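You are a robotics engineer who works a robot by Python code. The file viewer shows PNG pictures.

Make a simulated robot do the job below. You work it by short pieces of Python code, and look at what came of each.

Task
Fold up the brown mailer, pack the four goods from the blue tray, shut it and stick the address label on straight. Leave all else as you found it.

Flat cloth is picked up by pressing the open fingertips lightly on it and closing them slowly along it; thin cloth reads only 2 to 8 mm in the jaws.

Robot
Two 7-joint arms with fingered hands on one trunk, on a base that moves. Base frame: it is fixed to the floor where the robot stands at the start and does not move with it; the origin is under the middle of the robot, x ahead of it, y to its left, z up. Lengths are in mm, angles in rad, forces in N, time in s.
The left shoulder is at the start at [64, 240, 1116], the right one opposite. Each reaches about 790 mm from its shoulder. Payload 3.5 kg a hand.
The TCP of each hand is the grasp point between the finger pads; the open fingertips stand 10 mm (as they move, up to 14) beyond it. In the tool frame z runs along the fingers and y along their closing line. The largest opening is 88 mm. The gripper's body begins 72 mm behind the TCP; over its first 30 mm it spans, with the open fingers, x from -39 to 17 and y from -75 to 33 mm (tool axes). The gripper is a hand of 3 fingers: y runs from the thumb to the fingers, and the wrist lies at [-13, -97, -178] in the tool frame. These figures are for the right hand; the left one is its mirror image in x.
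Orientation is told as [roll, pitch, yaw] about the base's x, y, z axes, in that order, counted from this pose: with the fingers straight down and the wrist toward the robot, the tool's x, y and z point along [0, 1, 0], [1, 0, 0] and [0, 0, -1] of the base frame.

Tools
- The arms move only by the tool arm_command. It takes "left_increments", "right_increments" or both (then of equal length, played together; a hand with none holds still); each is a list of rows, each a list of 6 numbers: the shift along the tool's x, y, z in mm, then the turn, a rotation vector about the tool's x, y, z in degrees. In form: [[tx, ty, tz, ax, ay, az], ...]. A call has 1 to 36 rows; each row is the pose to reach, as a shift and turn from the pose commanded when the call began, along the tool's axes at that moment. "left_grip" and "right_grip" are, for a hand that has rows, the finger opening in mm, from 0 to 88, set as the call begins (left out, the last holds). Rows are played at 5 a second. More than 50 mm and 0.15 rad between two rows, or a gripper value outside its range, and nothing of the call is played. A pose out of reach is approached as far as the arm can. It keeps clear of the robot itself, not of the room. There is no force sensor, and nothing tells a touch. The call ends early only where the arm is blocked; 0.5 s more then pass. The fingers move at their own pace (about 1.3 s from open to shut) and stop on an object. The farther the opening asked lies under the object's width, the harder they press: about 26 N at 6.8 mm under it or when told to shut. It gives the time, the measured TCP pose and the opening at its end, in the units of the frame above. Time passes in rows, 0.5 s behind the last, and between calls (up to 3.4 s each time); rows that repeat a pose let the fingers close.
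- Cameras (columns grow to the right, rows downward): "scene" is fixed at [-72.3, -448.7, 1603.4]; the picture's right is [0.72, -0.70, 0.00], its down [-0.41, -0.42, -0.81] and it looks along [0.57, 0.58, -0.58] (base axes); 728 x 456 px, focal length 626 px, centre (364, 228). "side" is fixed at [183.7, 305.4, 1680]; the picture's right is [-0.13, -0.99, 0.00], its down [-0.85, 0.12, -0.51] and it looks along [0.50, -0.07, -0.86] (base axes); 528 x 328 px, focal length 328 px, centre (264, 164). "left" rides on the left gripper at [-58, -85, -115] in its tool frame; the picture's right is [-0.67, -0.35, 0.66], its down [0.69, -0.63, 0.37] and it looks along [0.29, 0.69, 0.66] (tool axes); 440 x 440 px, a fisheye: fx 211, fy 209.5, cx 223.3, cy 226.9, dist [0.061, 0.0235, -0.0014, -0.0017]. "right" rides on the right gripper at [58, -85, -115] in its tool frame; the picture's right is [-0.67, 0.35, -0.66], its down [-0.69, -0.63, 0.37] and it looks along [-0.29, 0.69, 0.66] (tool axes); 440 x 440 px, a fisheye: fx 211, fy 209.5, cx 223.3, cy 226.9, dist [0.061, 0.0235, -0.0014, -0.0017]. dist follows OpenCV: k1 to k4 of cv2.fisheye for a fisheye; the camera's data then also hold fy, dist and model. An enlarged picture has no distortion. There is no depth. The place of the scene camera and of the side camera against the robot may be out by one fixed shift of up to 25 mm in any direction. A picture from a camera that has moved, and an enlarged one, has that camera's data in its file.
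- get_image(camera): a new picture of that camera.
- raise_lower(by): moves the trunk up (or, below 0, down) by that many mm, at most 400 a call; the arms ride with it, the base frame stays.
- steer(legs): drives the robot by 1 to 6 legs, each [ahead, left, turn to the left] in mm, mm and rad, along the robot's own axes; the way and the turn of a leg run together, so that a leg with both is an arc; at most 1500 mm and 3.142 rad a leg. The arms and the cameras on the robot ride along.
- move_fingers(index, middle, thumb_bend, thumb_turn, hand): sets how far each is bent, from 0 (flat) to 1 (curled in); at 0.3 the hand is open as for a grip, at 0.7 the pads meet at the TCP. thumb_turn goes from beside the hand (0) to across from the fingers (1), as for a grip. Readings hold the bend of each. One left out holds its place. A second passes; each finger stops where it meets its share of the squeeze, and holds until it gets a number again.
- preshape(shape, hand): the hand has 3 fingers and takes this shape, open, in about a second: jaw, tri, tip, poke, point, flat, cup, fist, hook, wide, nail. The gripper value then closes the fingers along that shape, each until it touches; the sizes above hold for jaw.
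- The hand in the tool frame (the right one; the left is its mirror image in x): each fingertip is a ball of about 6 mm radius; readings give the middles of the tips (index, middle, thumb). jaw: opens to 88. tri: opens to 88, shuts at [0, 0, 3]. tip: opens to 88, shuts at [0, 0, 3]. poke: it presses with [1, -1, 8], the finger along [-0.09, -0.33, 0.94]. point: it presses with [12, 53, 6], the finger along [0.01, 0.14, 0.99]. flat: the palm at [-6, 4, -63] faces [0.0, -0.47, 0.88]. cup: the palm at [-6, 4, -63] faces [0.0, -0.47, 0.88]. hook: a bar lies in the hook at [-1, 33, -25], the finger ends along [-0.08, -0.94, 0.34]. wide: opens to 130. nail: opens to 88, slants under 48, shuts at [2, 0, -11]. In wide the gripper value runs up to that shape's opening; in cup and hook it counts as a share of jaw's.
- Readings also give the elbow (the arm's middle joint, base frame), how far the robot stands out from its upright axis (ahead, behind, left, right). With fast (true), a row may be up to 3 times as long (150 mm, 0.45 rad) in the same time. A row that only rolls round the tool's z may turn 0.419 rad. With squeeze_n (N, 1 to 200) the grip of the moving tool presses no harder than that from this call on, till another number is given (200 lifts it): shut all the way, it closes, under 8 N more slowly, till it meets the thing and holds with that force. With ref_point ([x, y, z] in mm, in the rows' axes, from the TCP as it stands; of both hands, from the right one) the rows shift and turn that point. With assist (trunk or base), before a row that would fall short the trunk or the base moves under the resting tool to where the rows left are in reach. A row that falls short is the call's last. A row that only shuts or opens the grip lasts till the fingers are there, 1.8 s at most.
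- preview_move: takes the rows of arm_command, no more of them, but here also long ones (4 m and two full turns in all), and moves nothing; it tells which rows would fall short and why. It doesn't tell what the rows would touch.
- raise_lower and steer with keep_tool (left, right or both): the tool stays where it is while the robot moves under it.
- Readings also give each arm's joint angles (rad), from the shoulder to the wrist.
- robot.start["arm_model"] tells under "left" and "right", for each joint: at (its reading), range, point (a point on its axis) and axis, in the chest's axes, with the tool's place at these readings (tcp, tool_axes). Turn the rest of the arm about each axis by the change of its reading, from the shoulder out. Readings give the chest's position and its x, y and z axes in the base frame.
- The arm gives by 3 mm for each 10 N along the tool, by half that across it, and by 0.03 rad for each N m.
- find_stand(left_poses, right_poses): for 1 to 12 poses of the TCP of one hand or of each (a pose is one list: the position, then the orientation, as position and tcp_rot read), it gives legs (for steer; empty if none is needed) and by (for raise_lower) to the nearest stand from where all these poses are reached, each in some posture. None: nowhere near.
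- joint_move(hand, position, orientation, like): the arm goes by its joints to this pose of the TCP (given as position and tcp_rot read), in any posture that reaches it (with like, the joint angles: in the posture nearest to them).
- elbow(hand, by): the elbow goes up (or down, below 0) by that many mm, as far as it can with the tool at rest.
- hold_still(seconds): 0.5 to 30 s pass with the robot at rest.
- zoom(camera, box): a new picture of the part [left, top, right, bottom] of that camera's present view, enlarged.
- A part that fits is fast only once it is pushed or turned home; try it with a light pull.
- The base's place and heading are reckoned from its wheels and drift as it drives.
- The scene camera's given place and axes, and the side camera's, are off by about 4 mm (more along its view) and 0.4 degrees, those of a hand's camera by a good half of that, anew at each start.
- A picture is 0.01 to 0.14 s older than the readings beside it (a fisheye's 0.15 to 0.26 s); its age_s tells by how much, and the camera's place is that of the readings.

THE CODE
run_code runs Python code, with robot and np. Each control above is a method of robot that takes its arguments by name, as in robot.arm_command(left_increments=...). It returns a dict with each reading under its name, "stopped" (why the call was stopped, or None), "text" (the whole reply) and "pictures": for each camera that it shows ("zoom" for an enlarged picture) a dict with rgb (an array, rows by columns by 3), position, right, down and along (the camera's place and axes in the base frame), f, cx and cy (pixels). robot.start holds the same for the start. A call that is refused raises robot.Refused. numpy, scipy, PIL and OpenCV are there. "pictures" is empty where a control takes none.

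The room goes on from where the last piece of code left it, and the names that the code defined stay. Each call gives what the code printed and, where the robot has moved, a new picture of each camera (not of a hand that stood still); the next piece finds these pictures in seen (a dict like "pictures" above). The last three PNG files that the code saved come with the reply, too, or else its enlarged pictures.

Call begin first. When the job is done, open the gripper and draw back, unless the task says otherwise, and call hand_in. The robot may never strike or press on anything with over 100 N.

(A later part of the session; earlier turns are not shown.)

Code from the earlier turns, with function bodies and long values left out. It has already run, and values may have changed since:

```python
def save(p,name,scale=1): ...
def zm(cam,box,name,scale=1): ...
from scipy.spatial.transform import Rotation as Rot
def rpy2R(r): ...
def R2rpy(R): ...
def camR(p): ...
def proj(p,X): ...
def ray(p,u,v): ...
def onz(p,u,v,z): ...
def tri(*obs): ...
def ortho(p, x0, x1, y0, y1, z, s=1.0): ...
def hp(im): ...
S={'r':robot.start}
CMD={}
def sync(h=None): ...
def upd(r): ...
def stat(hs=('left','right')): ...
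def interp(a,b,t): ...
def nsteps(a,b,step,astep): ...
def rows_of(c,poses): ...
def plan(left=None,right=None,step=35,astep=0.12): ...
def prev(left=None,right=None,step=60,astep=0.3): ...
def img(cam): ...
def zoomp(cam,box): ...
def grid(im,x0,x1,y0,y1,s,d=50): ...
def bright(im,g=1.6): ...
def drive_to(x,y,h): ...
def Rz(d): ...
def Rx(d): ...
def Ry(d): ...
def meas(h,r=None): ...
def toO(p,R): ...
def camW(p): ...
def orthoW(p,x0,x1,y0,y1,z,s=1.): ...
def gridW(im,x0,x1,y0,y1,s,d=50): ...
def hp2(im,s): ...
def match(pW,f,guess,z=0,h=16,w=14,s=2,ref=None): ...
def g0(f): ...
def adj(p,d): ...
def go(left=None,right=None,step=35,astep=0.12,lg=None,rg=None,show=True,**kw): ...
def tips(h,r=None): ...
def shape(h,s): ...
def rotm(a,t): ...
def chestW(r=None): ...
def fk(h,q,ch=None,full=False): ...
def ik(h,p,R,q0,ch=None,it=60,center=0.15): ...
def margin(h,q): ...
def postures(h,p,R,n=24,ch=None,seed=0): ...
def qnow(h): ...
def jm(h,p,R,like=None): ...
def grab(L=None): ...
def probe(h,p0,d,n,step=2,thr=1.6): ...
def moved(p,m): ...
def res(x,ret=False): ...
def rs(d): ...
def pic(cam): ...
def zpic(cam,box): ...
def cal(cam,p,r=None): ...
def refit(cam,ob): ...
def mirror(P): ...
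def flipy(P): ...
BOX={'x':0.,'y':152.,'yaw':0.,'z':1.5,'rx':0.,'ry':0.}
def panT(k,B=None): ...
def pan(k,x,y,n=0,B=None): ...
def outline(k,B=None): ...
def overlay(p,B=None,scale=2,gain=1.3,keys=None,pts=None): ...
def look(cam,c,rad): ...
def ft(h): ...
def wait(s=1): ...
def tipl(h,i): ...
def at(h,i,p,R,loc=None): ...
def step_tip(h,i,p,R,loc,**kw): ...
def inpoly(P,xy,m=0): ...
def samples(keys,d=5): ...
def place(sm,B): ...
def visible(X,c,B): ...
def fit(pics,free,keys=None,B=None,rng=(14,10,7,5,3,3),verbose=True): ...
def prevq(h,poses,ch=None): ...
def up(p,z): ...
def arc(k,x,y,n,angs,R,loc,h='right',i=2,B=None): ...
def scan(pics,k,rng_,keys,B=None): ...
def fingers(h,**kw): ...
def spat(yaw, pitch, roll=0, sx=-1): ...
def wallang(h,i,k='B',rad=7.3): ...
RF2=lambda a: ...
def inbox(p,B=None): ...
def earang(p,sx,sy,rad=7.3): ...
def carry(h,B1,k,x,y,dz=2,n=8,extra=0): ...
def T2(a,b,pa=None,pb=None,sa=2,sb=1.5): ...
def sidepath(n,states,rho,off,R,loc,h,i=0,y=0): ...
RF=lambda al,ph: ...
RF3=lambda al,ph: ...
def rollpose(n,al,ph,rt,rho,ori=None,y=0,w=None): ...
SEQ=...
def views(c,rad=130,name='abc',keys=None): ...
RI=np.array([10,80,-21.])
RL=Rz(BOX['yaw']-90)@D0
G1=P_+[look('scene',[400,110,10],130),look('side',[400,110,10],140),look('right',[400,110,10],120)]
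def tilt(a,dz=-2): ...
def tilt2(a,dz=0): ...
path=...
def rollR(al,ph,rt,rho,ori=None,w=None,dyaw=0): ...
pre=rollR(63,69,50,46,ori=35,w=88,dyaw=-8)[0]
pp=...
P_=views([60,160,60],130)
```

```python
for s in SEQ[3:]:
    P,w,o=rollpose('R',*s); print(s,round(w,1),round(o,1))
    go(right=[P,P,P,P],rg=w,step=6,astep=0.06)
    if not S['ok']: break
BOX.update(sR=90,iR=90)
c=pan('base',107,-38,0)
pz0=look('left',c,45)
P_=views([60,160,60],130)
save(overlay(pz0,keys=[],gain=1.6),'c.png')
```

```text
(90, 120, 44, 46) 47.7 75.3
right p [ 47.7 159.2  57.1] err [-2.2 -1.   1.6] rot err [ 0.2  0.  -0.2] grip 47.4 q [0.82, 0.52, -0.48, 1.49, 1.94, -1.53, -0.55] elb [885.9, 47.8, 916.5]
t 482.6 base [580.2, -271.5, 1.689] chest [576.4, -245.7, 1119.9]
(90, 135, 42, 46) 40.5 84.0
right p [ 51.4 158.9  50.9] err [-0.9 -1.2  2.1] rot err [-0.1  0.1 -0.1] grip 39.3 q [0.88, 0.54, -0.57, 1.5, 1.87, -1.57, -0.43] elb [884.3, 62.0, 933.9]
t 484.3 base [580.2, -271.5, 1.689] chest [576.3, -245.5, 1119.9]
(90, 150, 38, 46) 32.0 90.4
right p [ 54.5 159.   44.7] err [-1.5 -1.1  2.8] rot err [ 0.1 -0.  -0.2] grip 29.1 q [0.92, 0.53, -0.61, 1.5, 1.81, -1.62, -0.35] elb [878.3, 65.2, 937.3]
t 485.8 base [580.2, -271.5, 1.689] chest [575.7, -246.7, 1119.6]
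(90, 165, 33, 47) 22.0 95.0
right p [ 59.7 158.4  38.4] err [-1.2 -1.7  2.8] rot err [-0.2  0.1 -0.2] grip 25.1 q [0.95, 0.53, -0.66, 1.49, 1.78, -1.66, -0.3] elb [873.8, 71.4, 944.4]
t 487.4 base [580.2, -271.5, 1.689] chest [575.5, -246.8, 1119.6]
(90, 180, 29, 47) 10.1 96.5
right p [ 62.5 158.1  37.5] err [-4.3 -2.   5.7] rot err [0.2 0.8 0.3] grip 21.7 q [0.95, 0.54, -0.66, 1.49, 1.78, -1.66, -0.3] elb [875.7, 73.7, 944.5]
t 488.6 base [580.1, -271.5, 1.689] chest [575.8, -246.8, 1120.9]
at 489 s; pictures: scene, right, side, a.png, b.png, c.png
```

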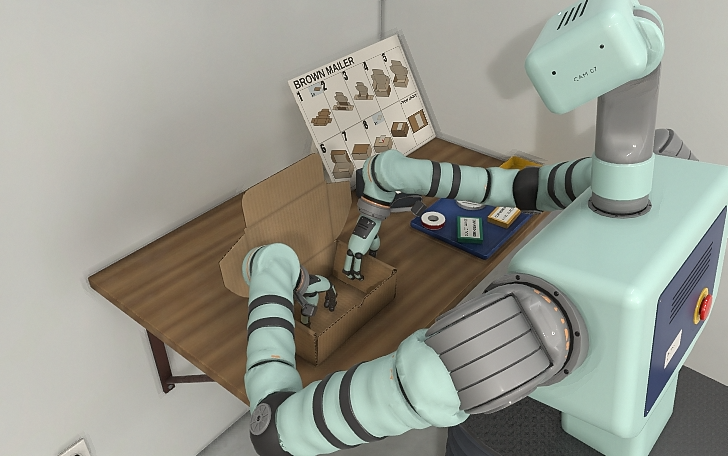

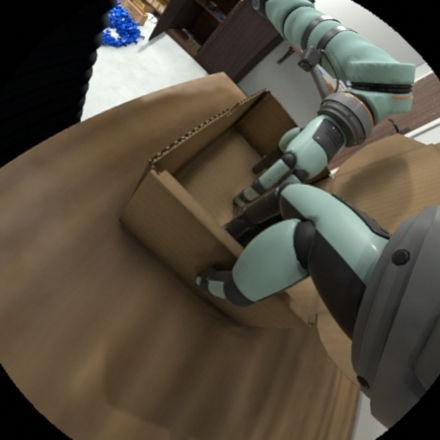

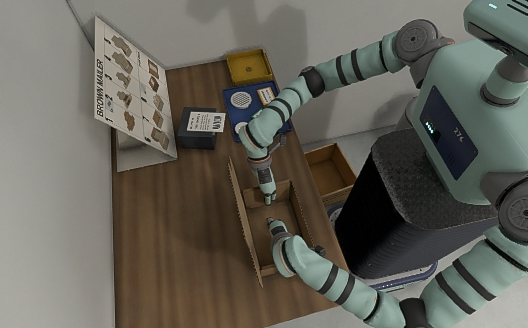

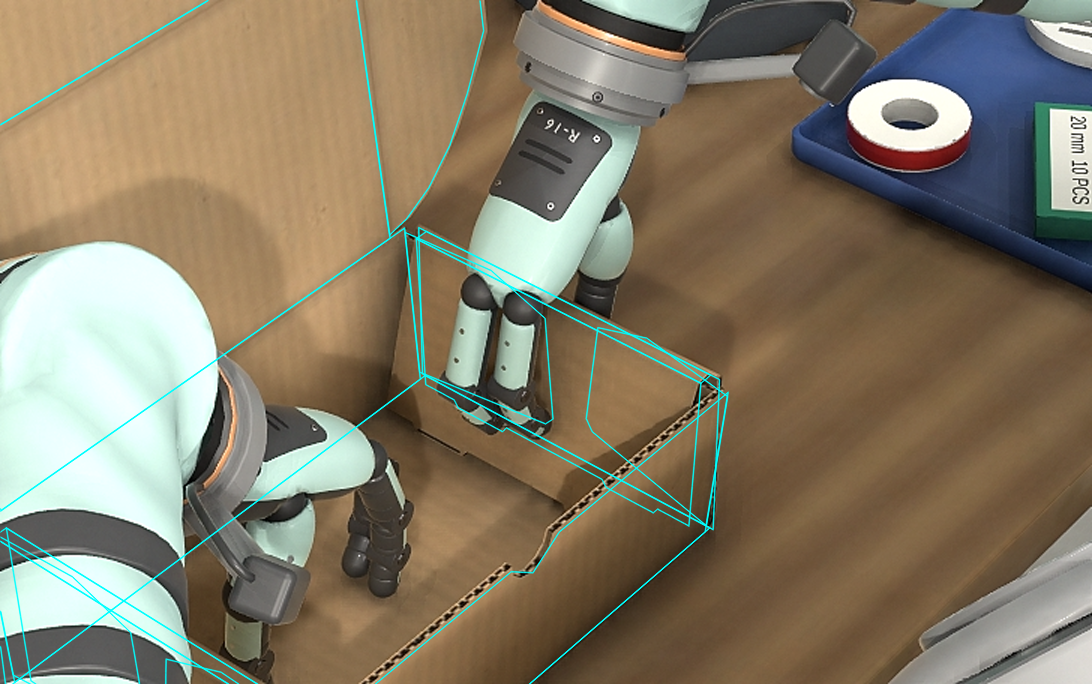

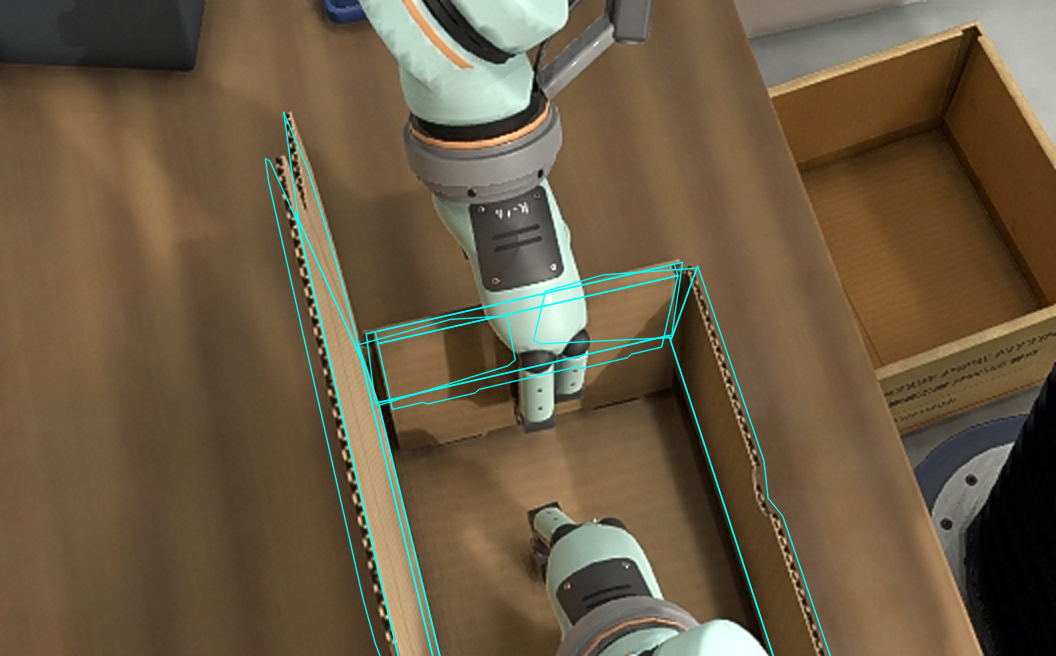

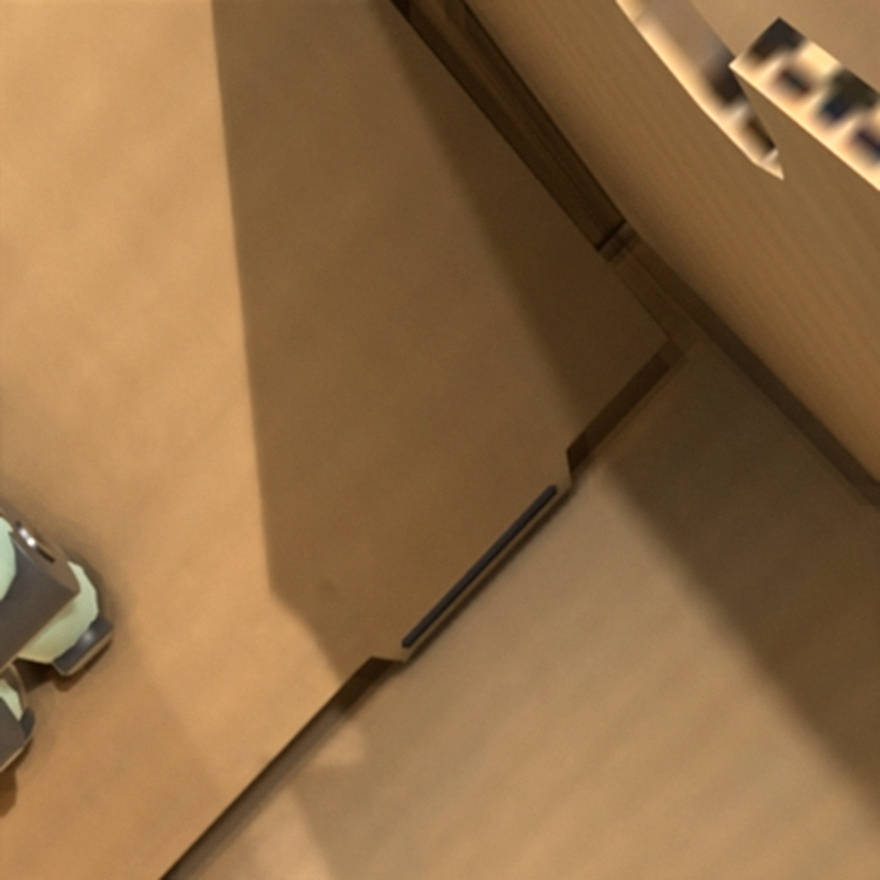

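```python
p,R=CMD['right']
go(right=[(p+[0,0,2],R),(p+[0,0,4],R),(p+[0,0,5.5],R),(p+[0,0,5.5],R),(p+[0,0,5.5],R),(p+[0,0,5.5],R)],step=6)
print(tips('right'))
pz0=look('left',c,45)
P_=views([60,160,60],130)
save(overlay(pz0,keys=[],gain=1.6),'c.png')
```

```text
right p [ 62.7 159.8  38.1] err [-4.1 -0.3  0.8] rot err [0.1 0.5 0. ] grip 19.9 q [0.95, 0.54, -0.66, 1.5, 1.78, -1.66, -0.29] elb [874.0, 69.1, 946.4]
t 489.9 base [580.2, -271.5, 1.689] chest [574.9, -245.6, 1119.5]
[[ 46.6 154.4  33.3]
 [ 46.5 168.6  33.8]
 [ 75.4 159.5  38.6]]
at 491 s; pictures: scene, right, side, a.png, b.png, c.png
```

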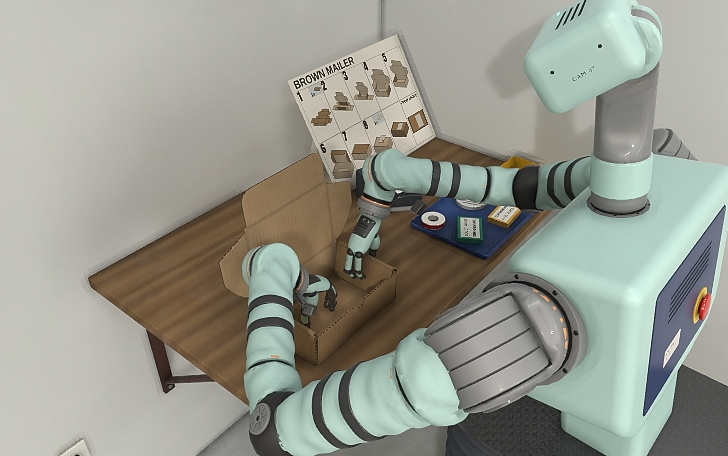

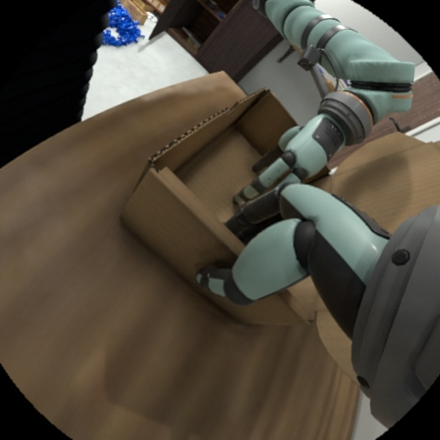

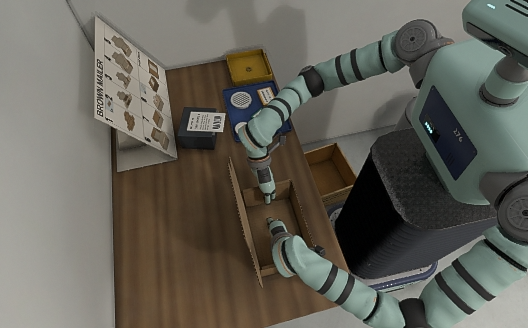

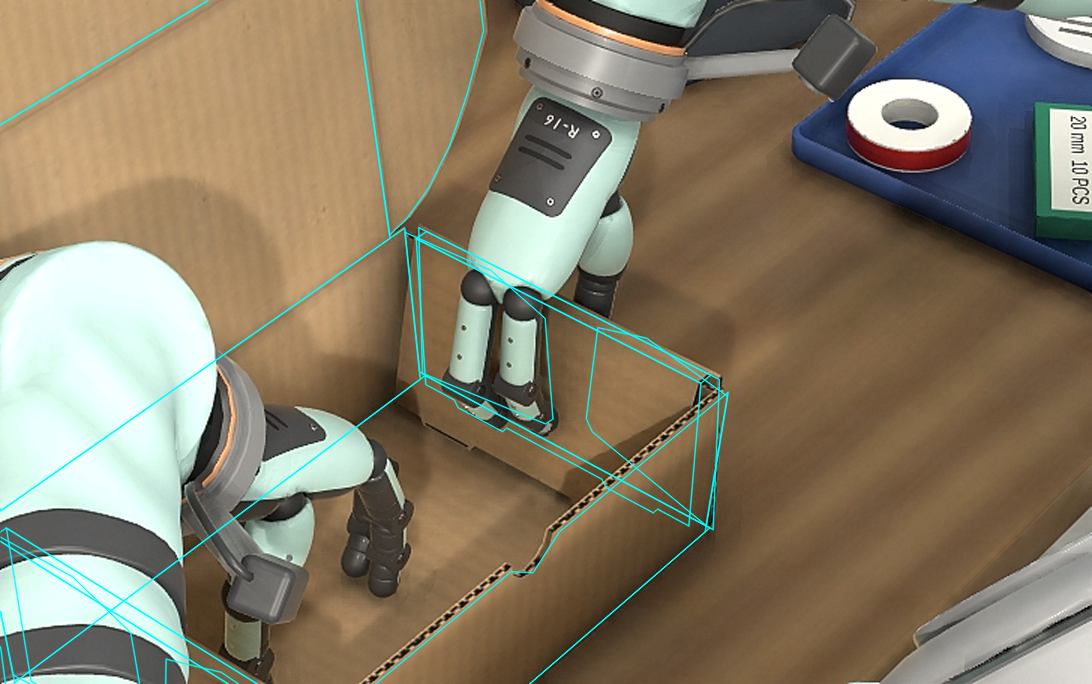

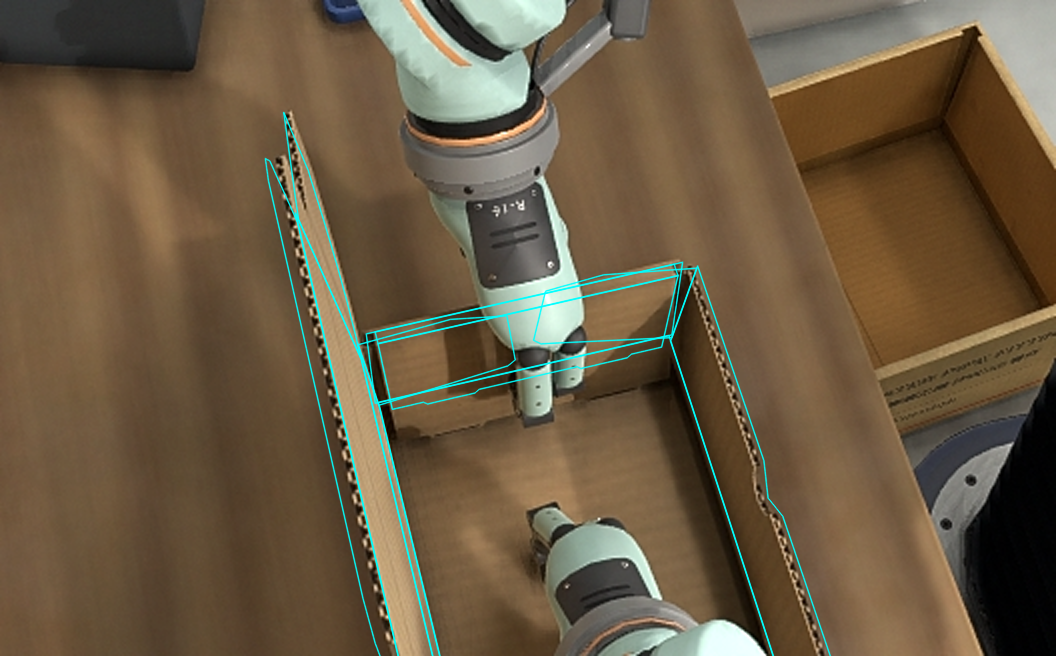

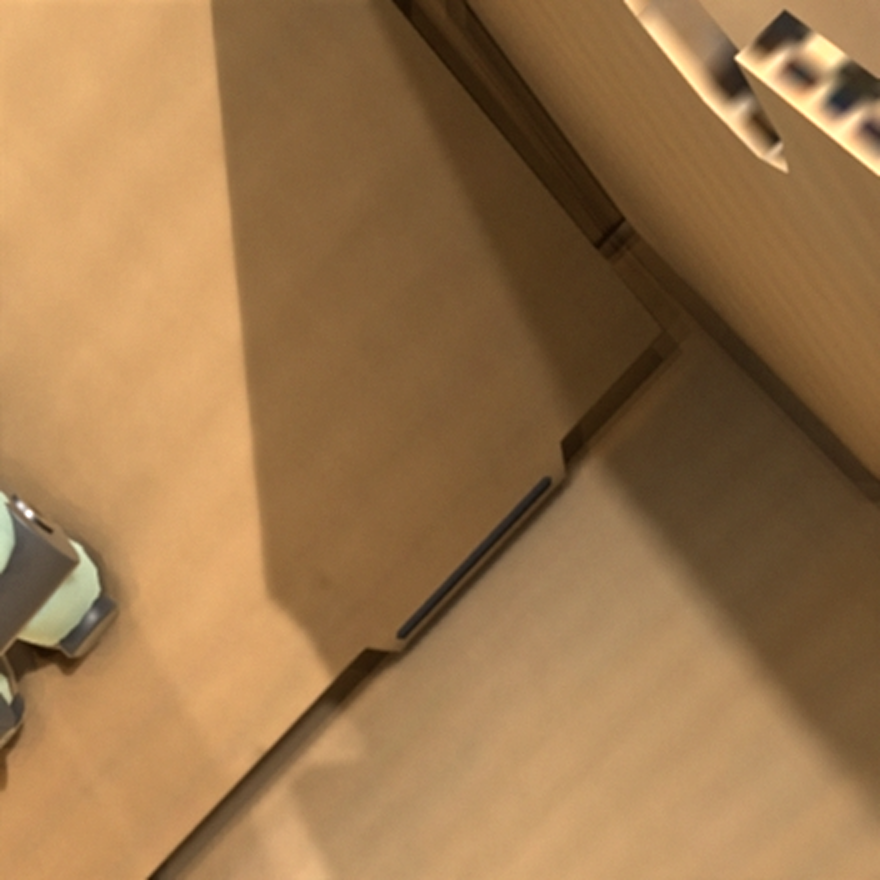

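```python
p,R=CMD['right']
def rotY(a): return Rot.from_rotvec(np.radians(a)*(Rz(BOX['yaw'])@np.array([0,1.,0]))).as_matrix()
print((rotY(8)@R)[:,1],R[:,1])
go(right=[(p,R)]*3+[(p+[0,0,0.3*a],rotY(a)@R) for a in (2,4,6,8,8,8)],rg=0,step=6)
print(tips('right'))
pz0=look('left',c,45)
P_=views([60,160,60],130)
save(overlay(pz0,keys=[],gain=1.6),'c.png')
```

```text
[-1.  0.  0.] [-1.   0.  -0.1]
right p [ 65.4 159.3  38.1] err [-1.4 -0.8 -1.6] rot err [-0.2  0.1  0.2] grip 9.4 q [0.88, 0.55, -0.59, 1.5, 1.84, -1.61, -0.41] elb [888.0, 61.7, 936.4]
t 494.8 base [580.2, -271.5, 1.689] chest [575.1, -245.1, 1120.2]
[[ 55.8 155.9  35.1]
 [ 56.7 168.2  38.8]
 [ 71.9 159.3  37.5]]
at 495 s; pictures: scene, right, side, a.png, b.png, c.png
```

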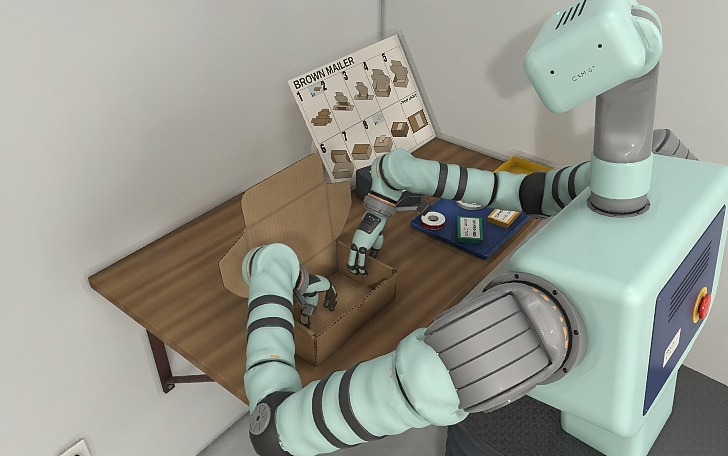

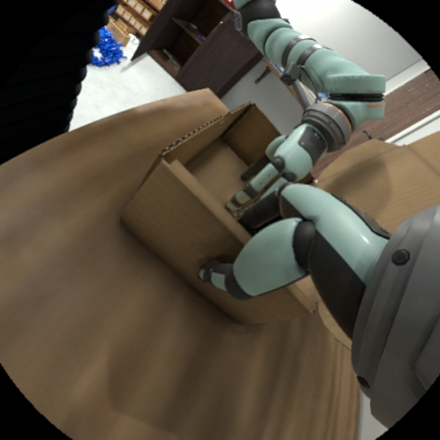

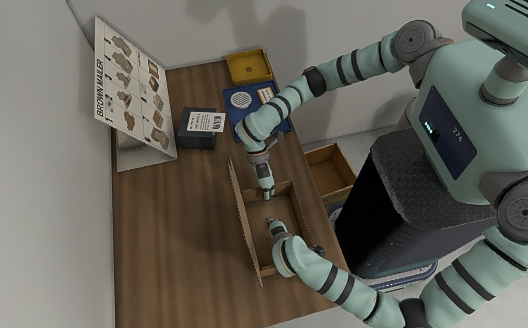

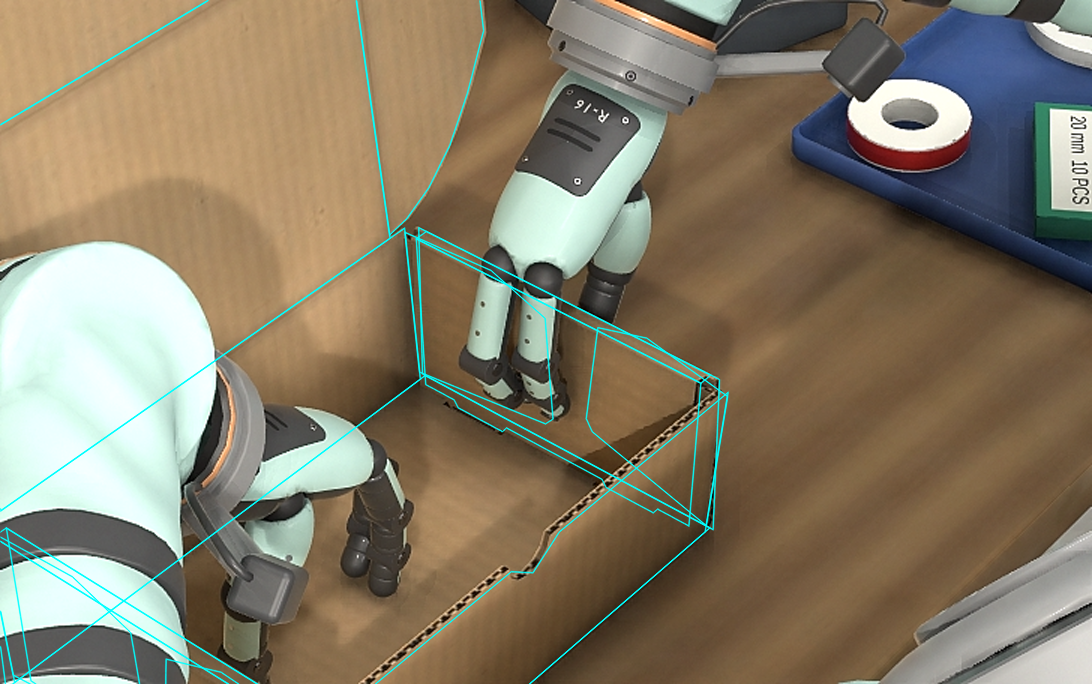

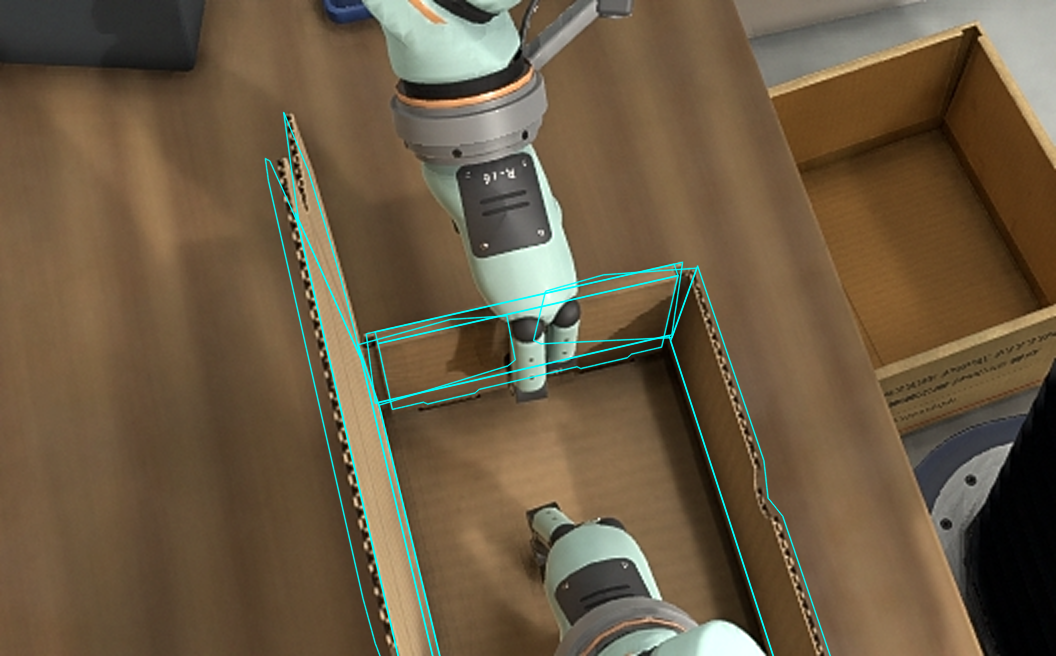

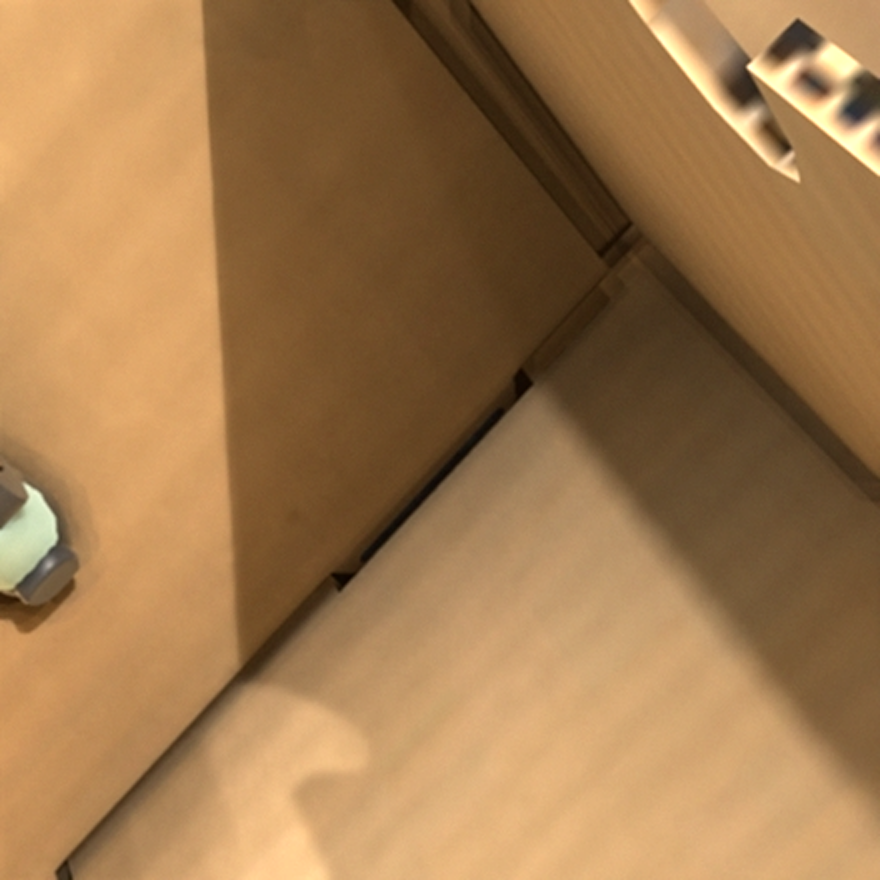

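```python
p,R=CMD['right']
go(right=[(p+[0,0,-2],R),(p+[0,0,-4],R),(p+[0,0,-4],R)],step=6)
go(right=[CMD['right']]*5,rg=36)
pz0=look('left',c,45)
go(right=(CMD['right'][0]+[0,0,90],None),left=(CMD['left'][0]+[0,0,125],None),step=15)
P_=[look('scene',[-40,160,70],200),look('side',[-40,160,70],230),pic('left'),pic('right')]
fit(P_,['x','y','yaw','F','B','lid'],rng=(7,5,3,3))
P_=views([-40,160,60],150)
save(np.hstack([overlay(pz0,keys=[],gain=1.6),overlay(look('right',pan('base',-107,0,0),80),keys=[],gain=1.6)]),'c.png')
```

```text
right p [ 65.9 158.4  38.3] err [-0.8 -1.7  2.6] rot err [-0.2  0.2  0. ] grip 9.5 q [0.88, 0.55, -0.59, 1.49, 1.84, -1.6, -0.42] elb [888.5, 60.3, 935.0]
t 495.5 base [580.2, -271.5, 1.689] chest [576.7, -247.1, 1120.5]
right p [ 65.6 158.1  36.7] err [-1.2 -2.   1. ] rot err [-0.3  0.2  0. ] grip 36.3 q [0.88, 0.55, -0.59, 1.49, 1.83, -1.6, -0.42] elb [885.5, 60.2, 933.5]
t 497.7 base [580.2, -271.5, 1.689] chest [576.3, -247.0, 1120.3]
left p [-74.5 163.2 130.3] err [1.  3.2 1.3] rot err [ 0.  -0.2  0.3] grip 68.6 q [1.01, 0.66, -0.59, 1.7, 1.87, -1.65, -0.01] elb [179.2, -2.1, 977.5]
right p [ 66.7 158.2 127.7] err [-0.  -1.8  2. ] rot err [-0.1  0.3  0. ] grip 36.3 q [1.03, 0.66, -0.59, 1.62, 2.01, -1.69, -0.2] elb [902.6, 83.8, 981.6]
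t 500.6 base [580.2, -271.5, 1.689] chest [575.6, -244.5, 1119.4]
fit {'x': -45.2, 'y': 161.9, 'yaw': -0.2, 'F': 85.3, 'B': 87.9, 'lid': -4.7} n 3033 med 0.57
at 501 s; pictures: scene, right, left, side, a.png, b.png, c.png
```

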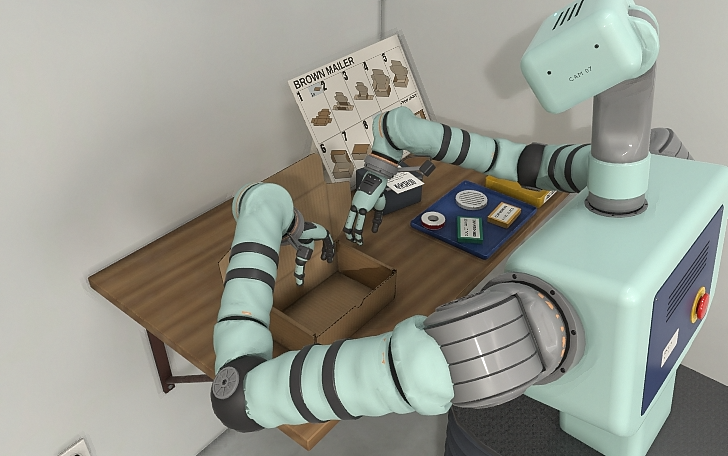

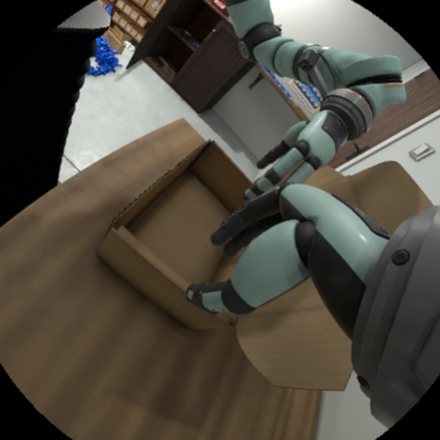

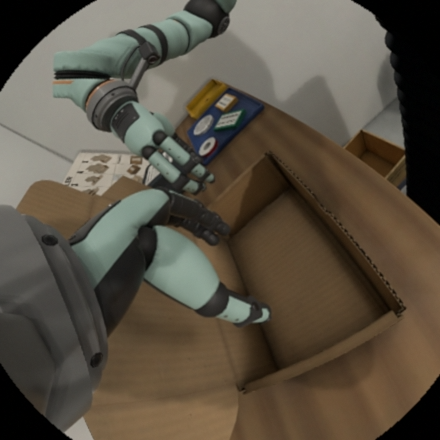

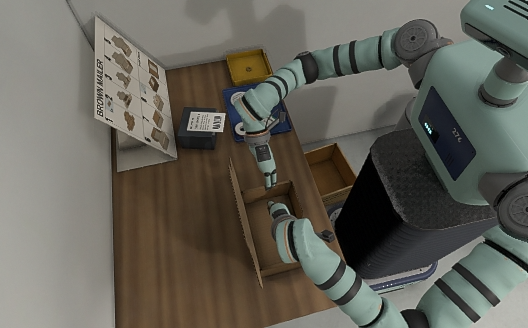

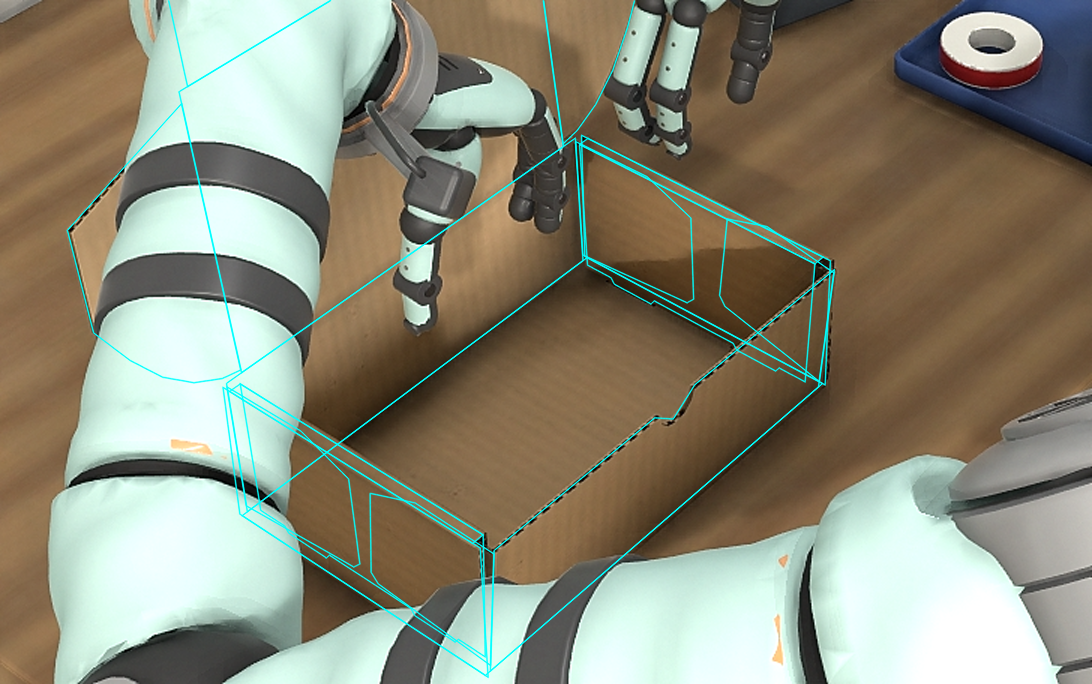

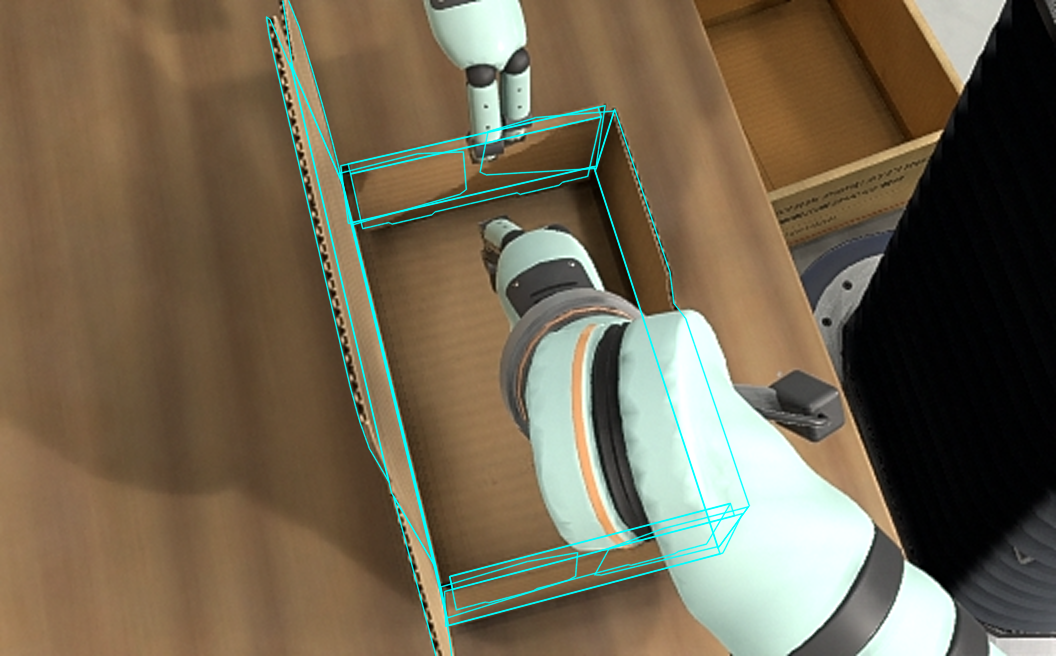

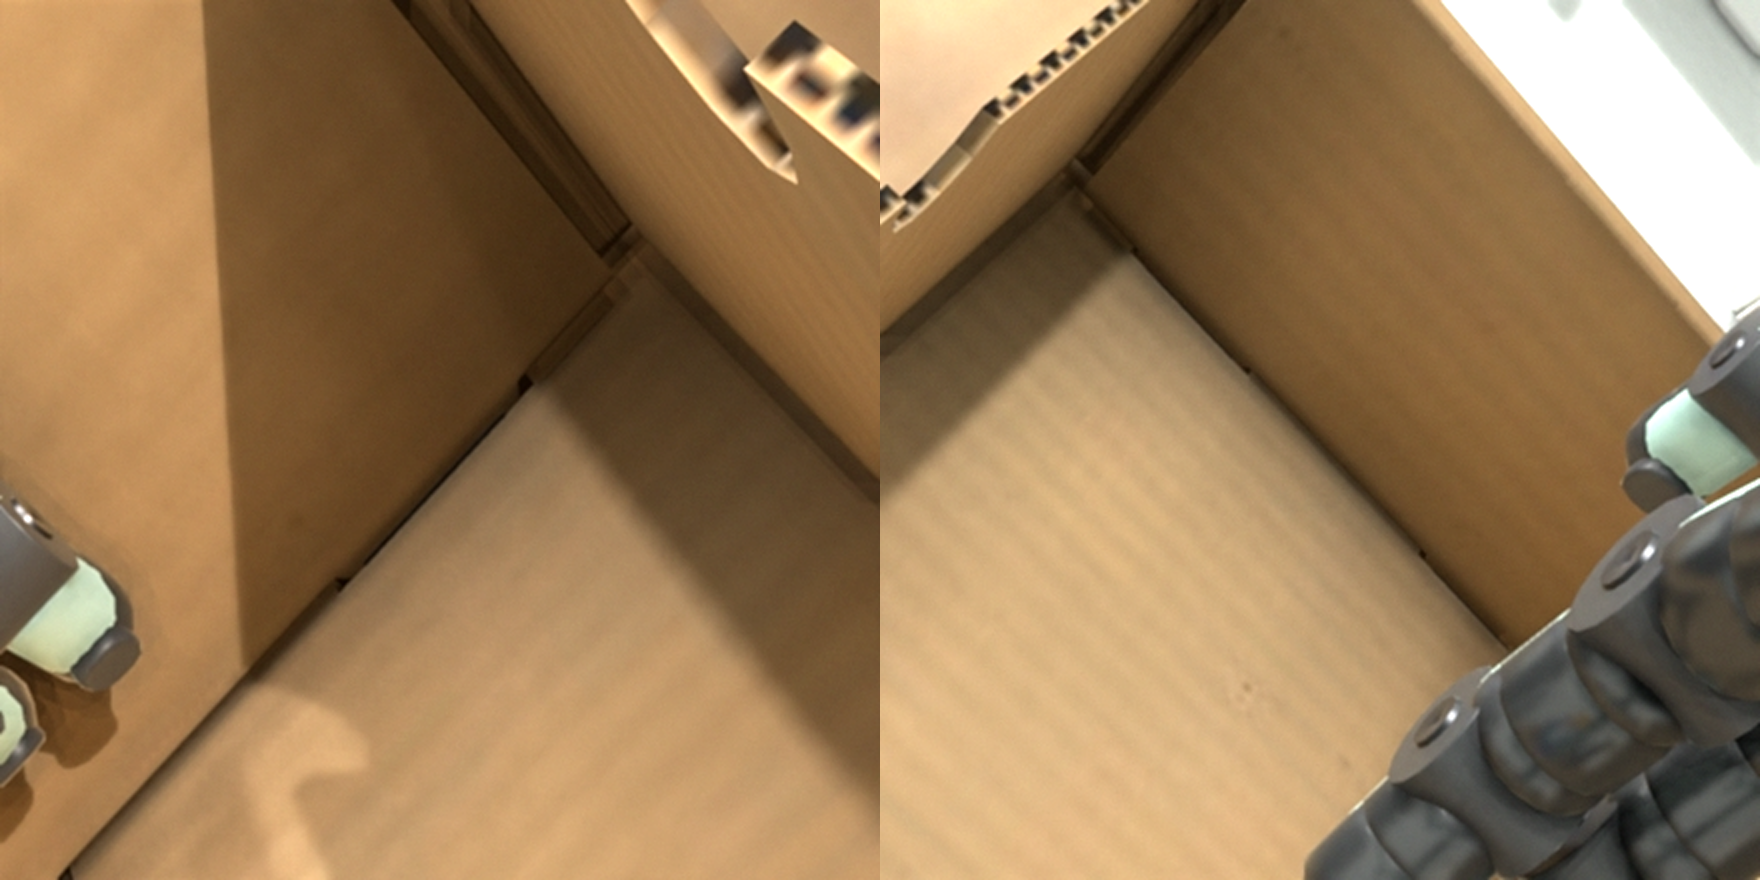

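```python
save(G1[4]['rgb'],'a.png'); save(G1[5]['rgb'],'b.png'); save(G1[6]['rgb'],'c.png')
```

```text
at 501 s; pictures: a.png, b.png, c.png
```

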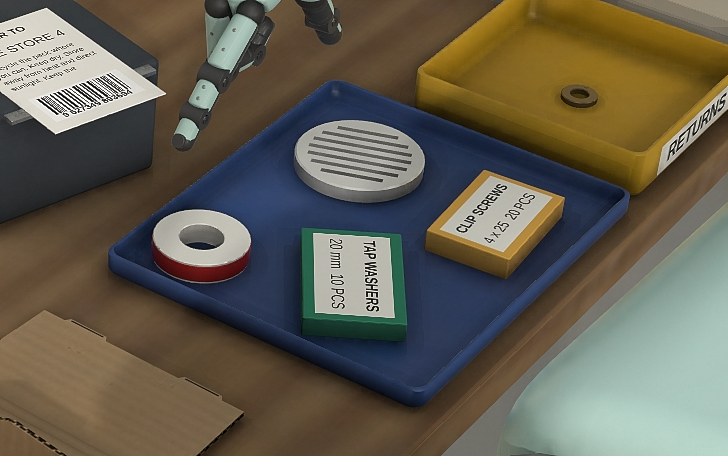

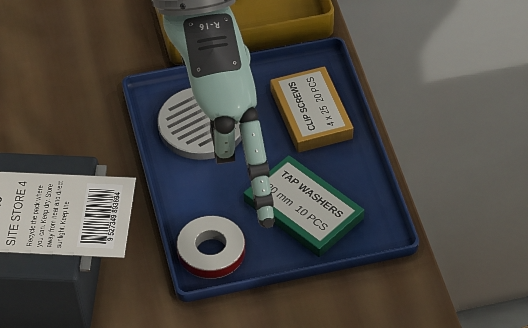

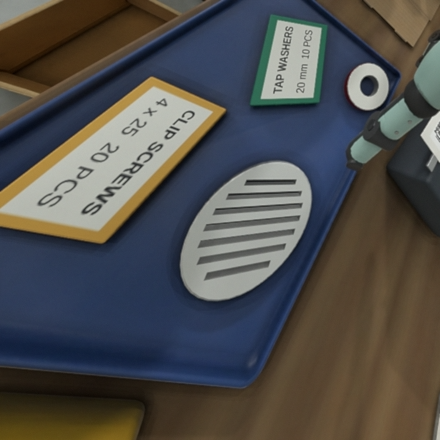

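```python
go(left=[(np.array([-230,150,150.]),RL)])
sc=look('scene',[400,110,10],130); sd=look('side',[400,110,10],140); rc=G1[3]
ims=[]
for z in (15,):
    for p in (sc,sd,rc):
        ims.append(gridW(bright(orthoW(p,285,515,0,220,z,2.6),1.3),285,515,0,220,2.6,20))
save(np.hstack(ims),'a.png')
save(sc,'b.png',2); save(sd,'c.png',2.5)
```

```text
left p [-231.2  150.2  148.1] err [-1.2  0.2 -1.9] rot err [-0.1 -0.2  0.2] grip 68.6 q [0.84, 1.0, -0.39, 1.72, 2.28, -1.82, -0.33] elb [96.2, -68.9, 1007.6]
t 502.2 base [580.2, -271.5, 1.689] chest [575.3, -244.6, 1119.6]
at 502 s; pictures: scene, left, side, a.png, b.png, c.png
```

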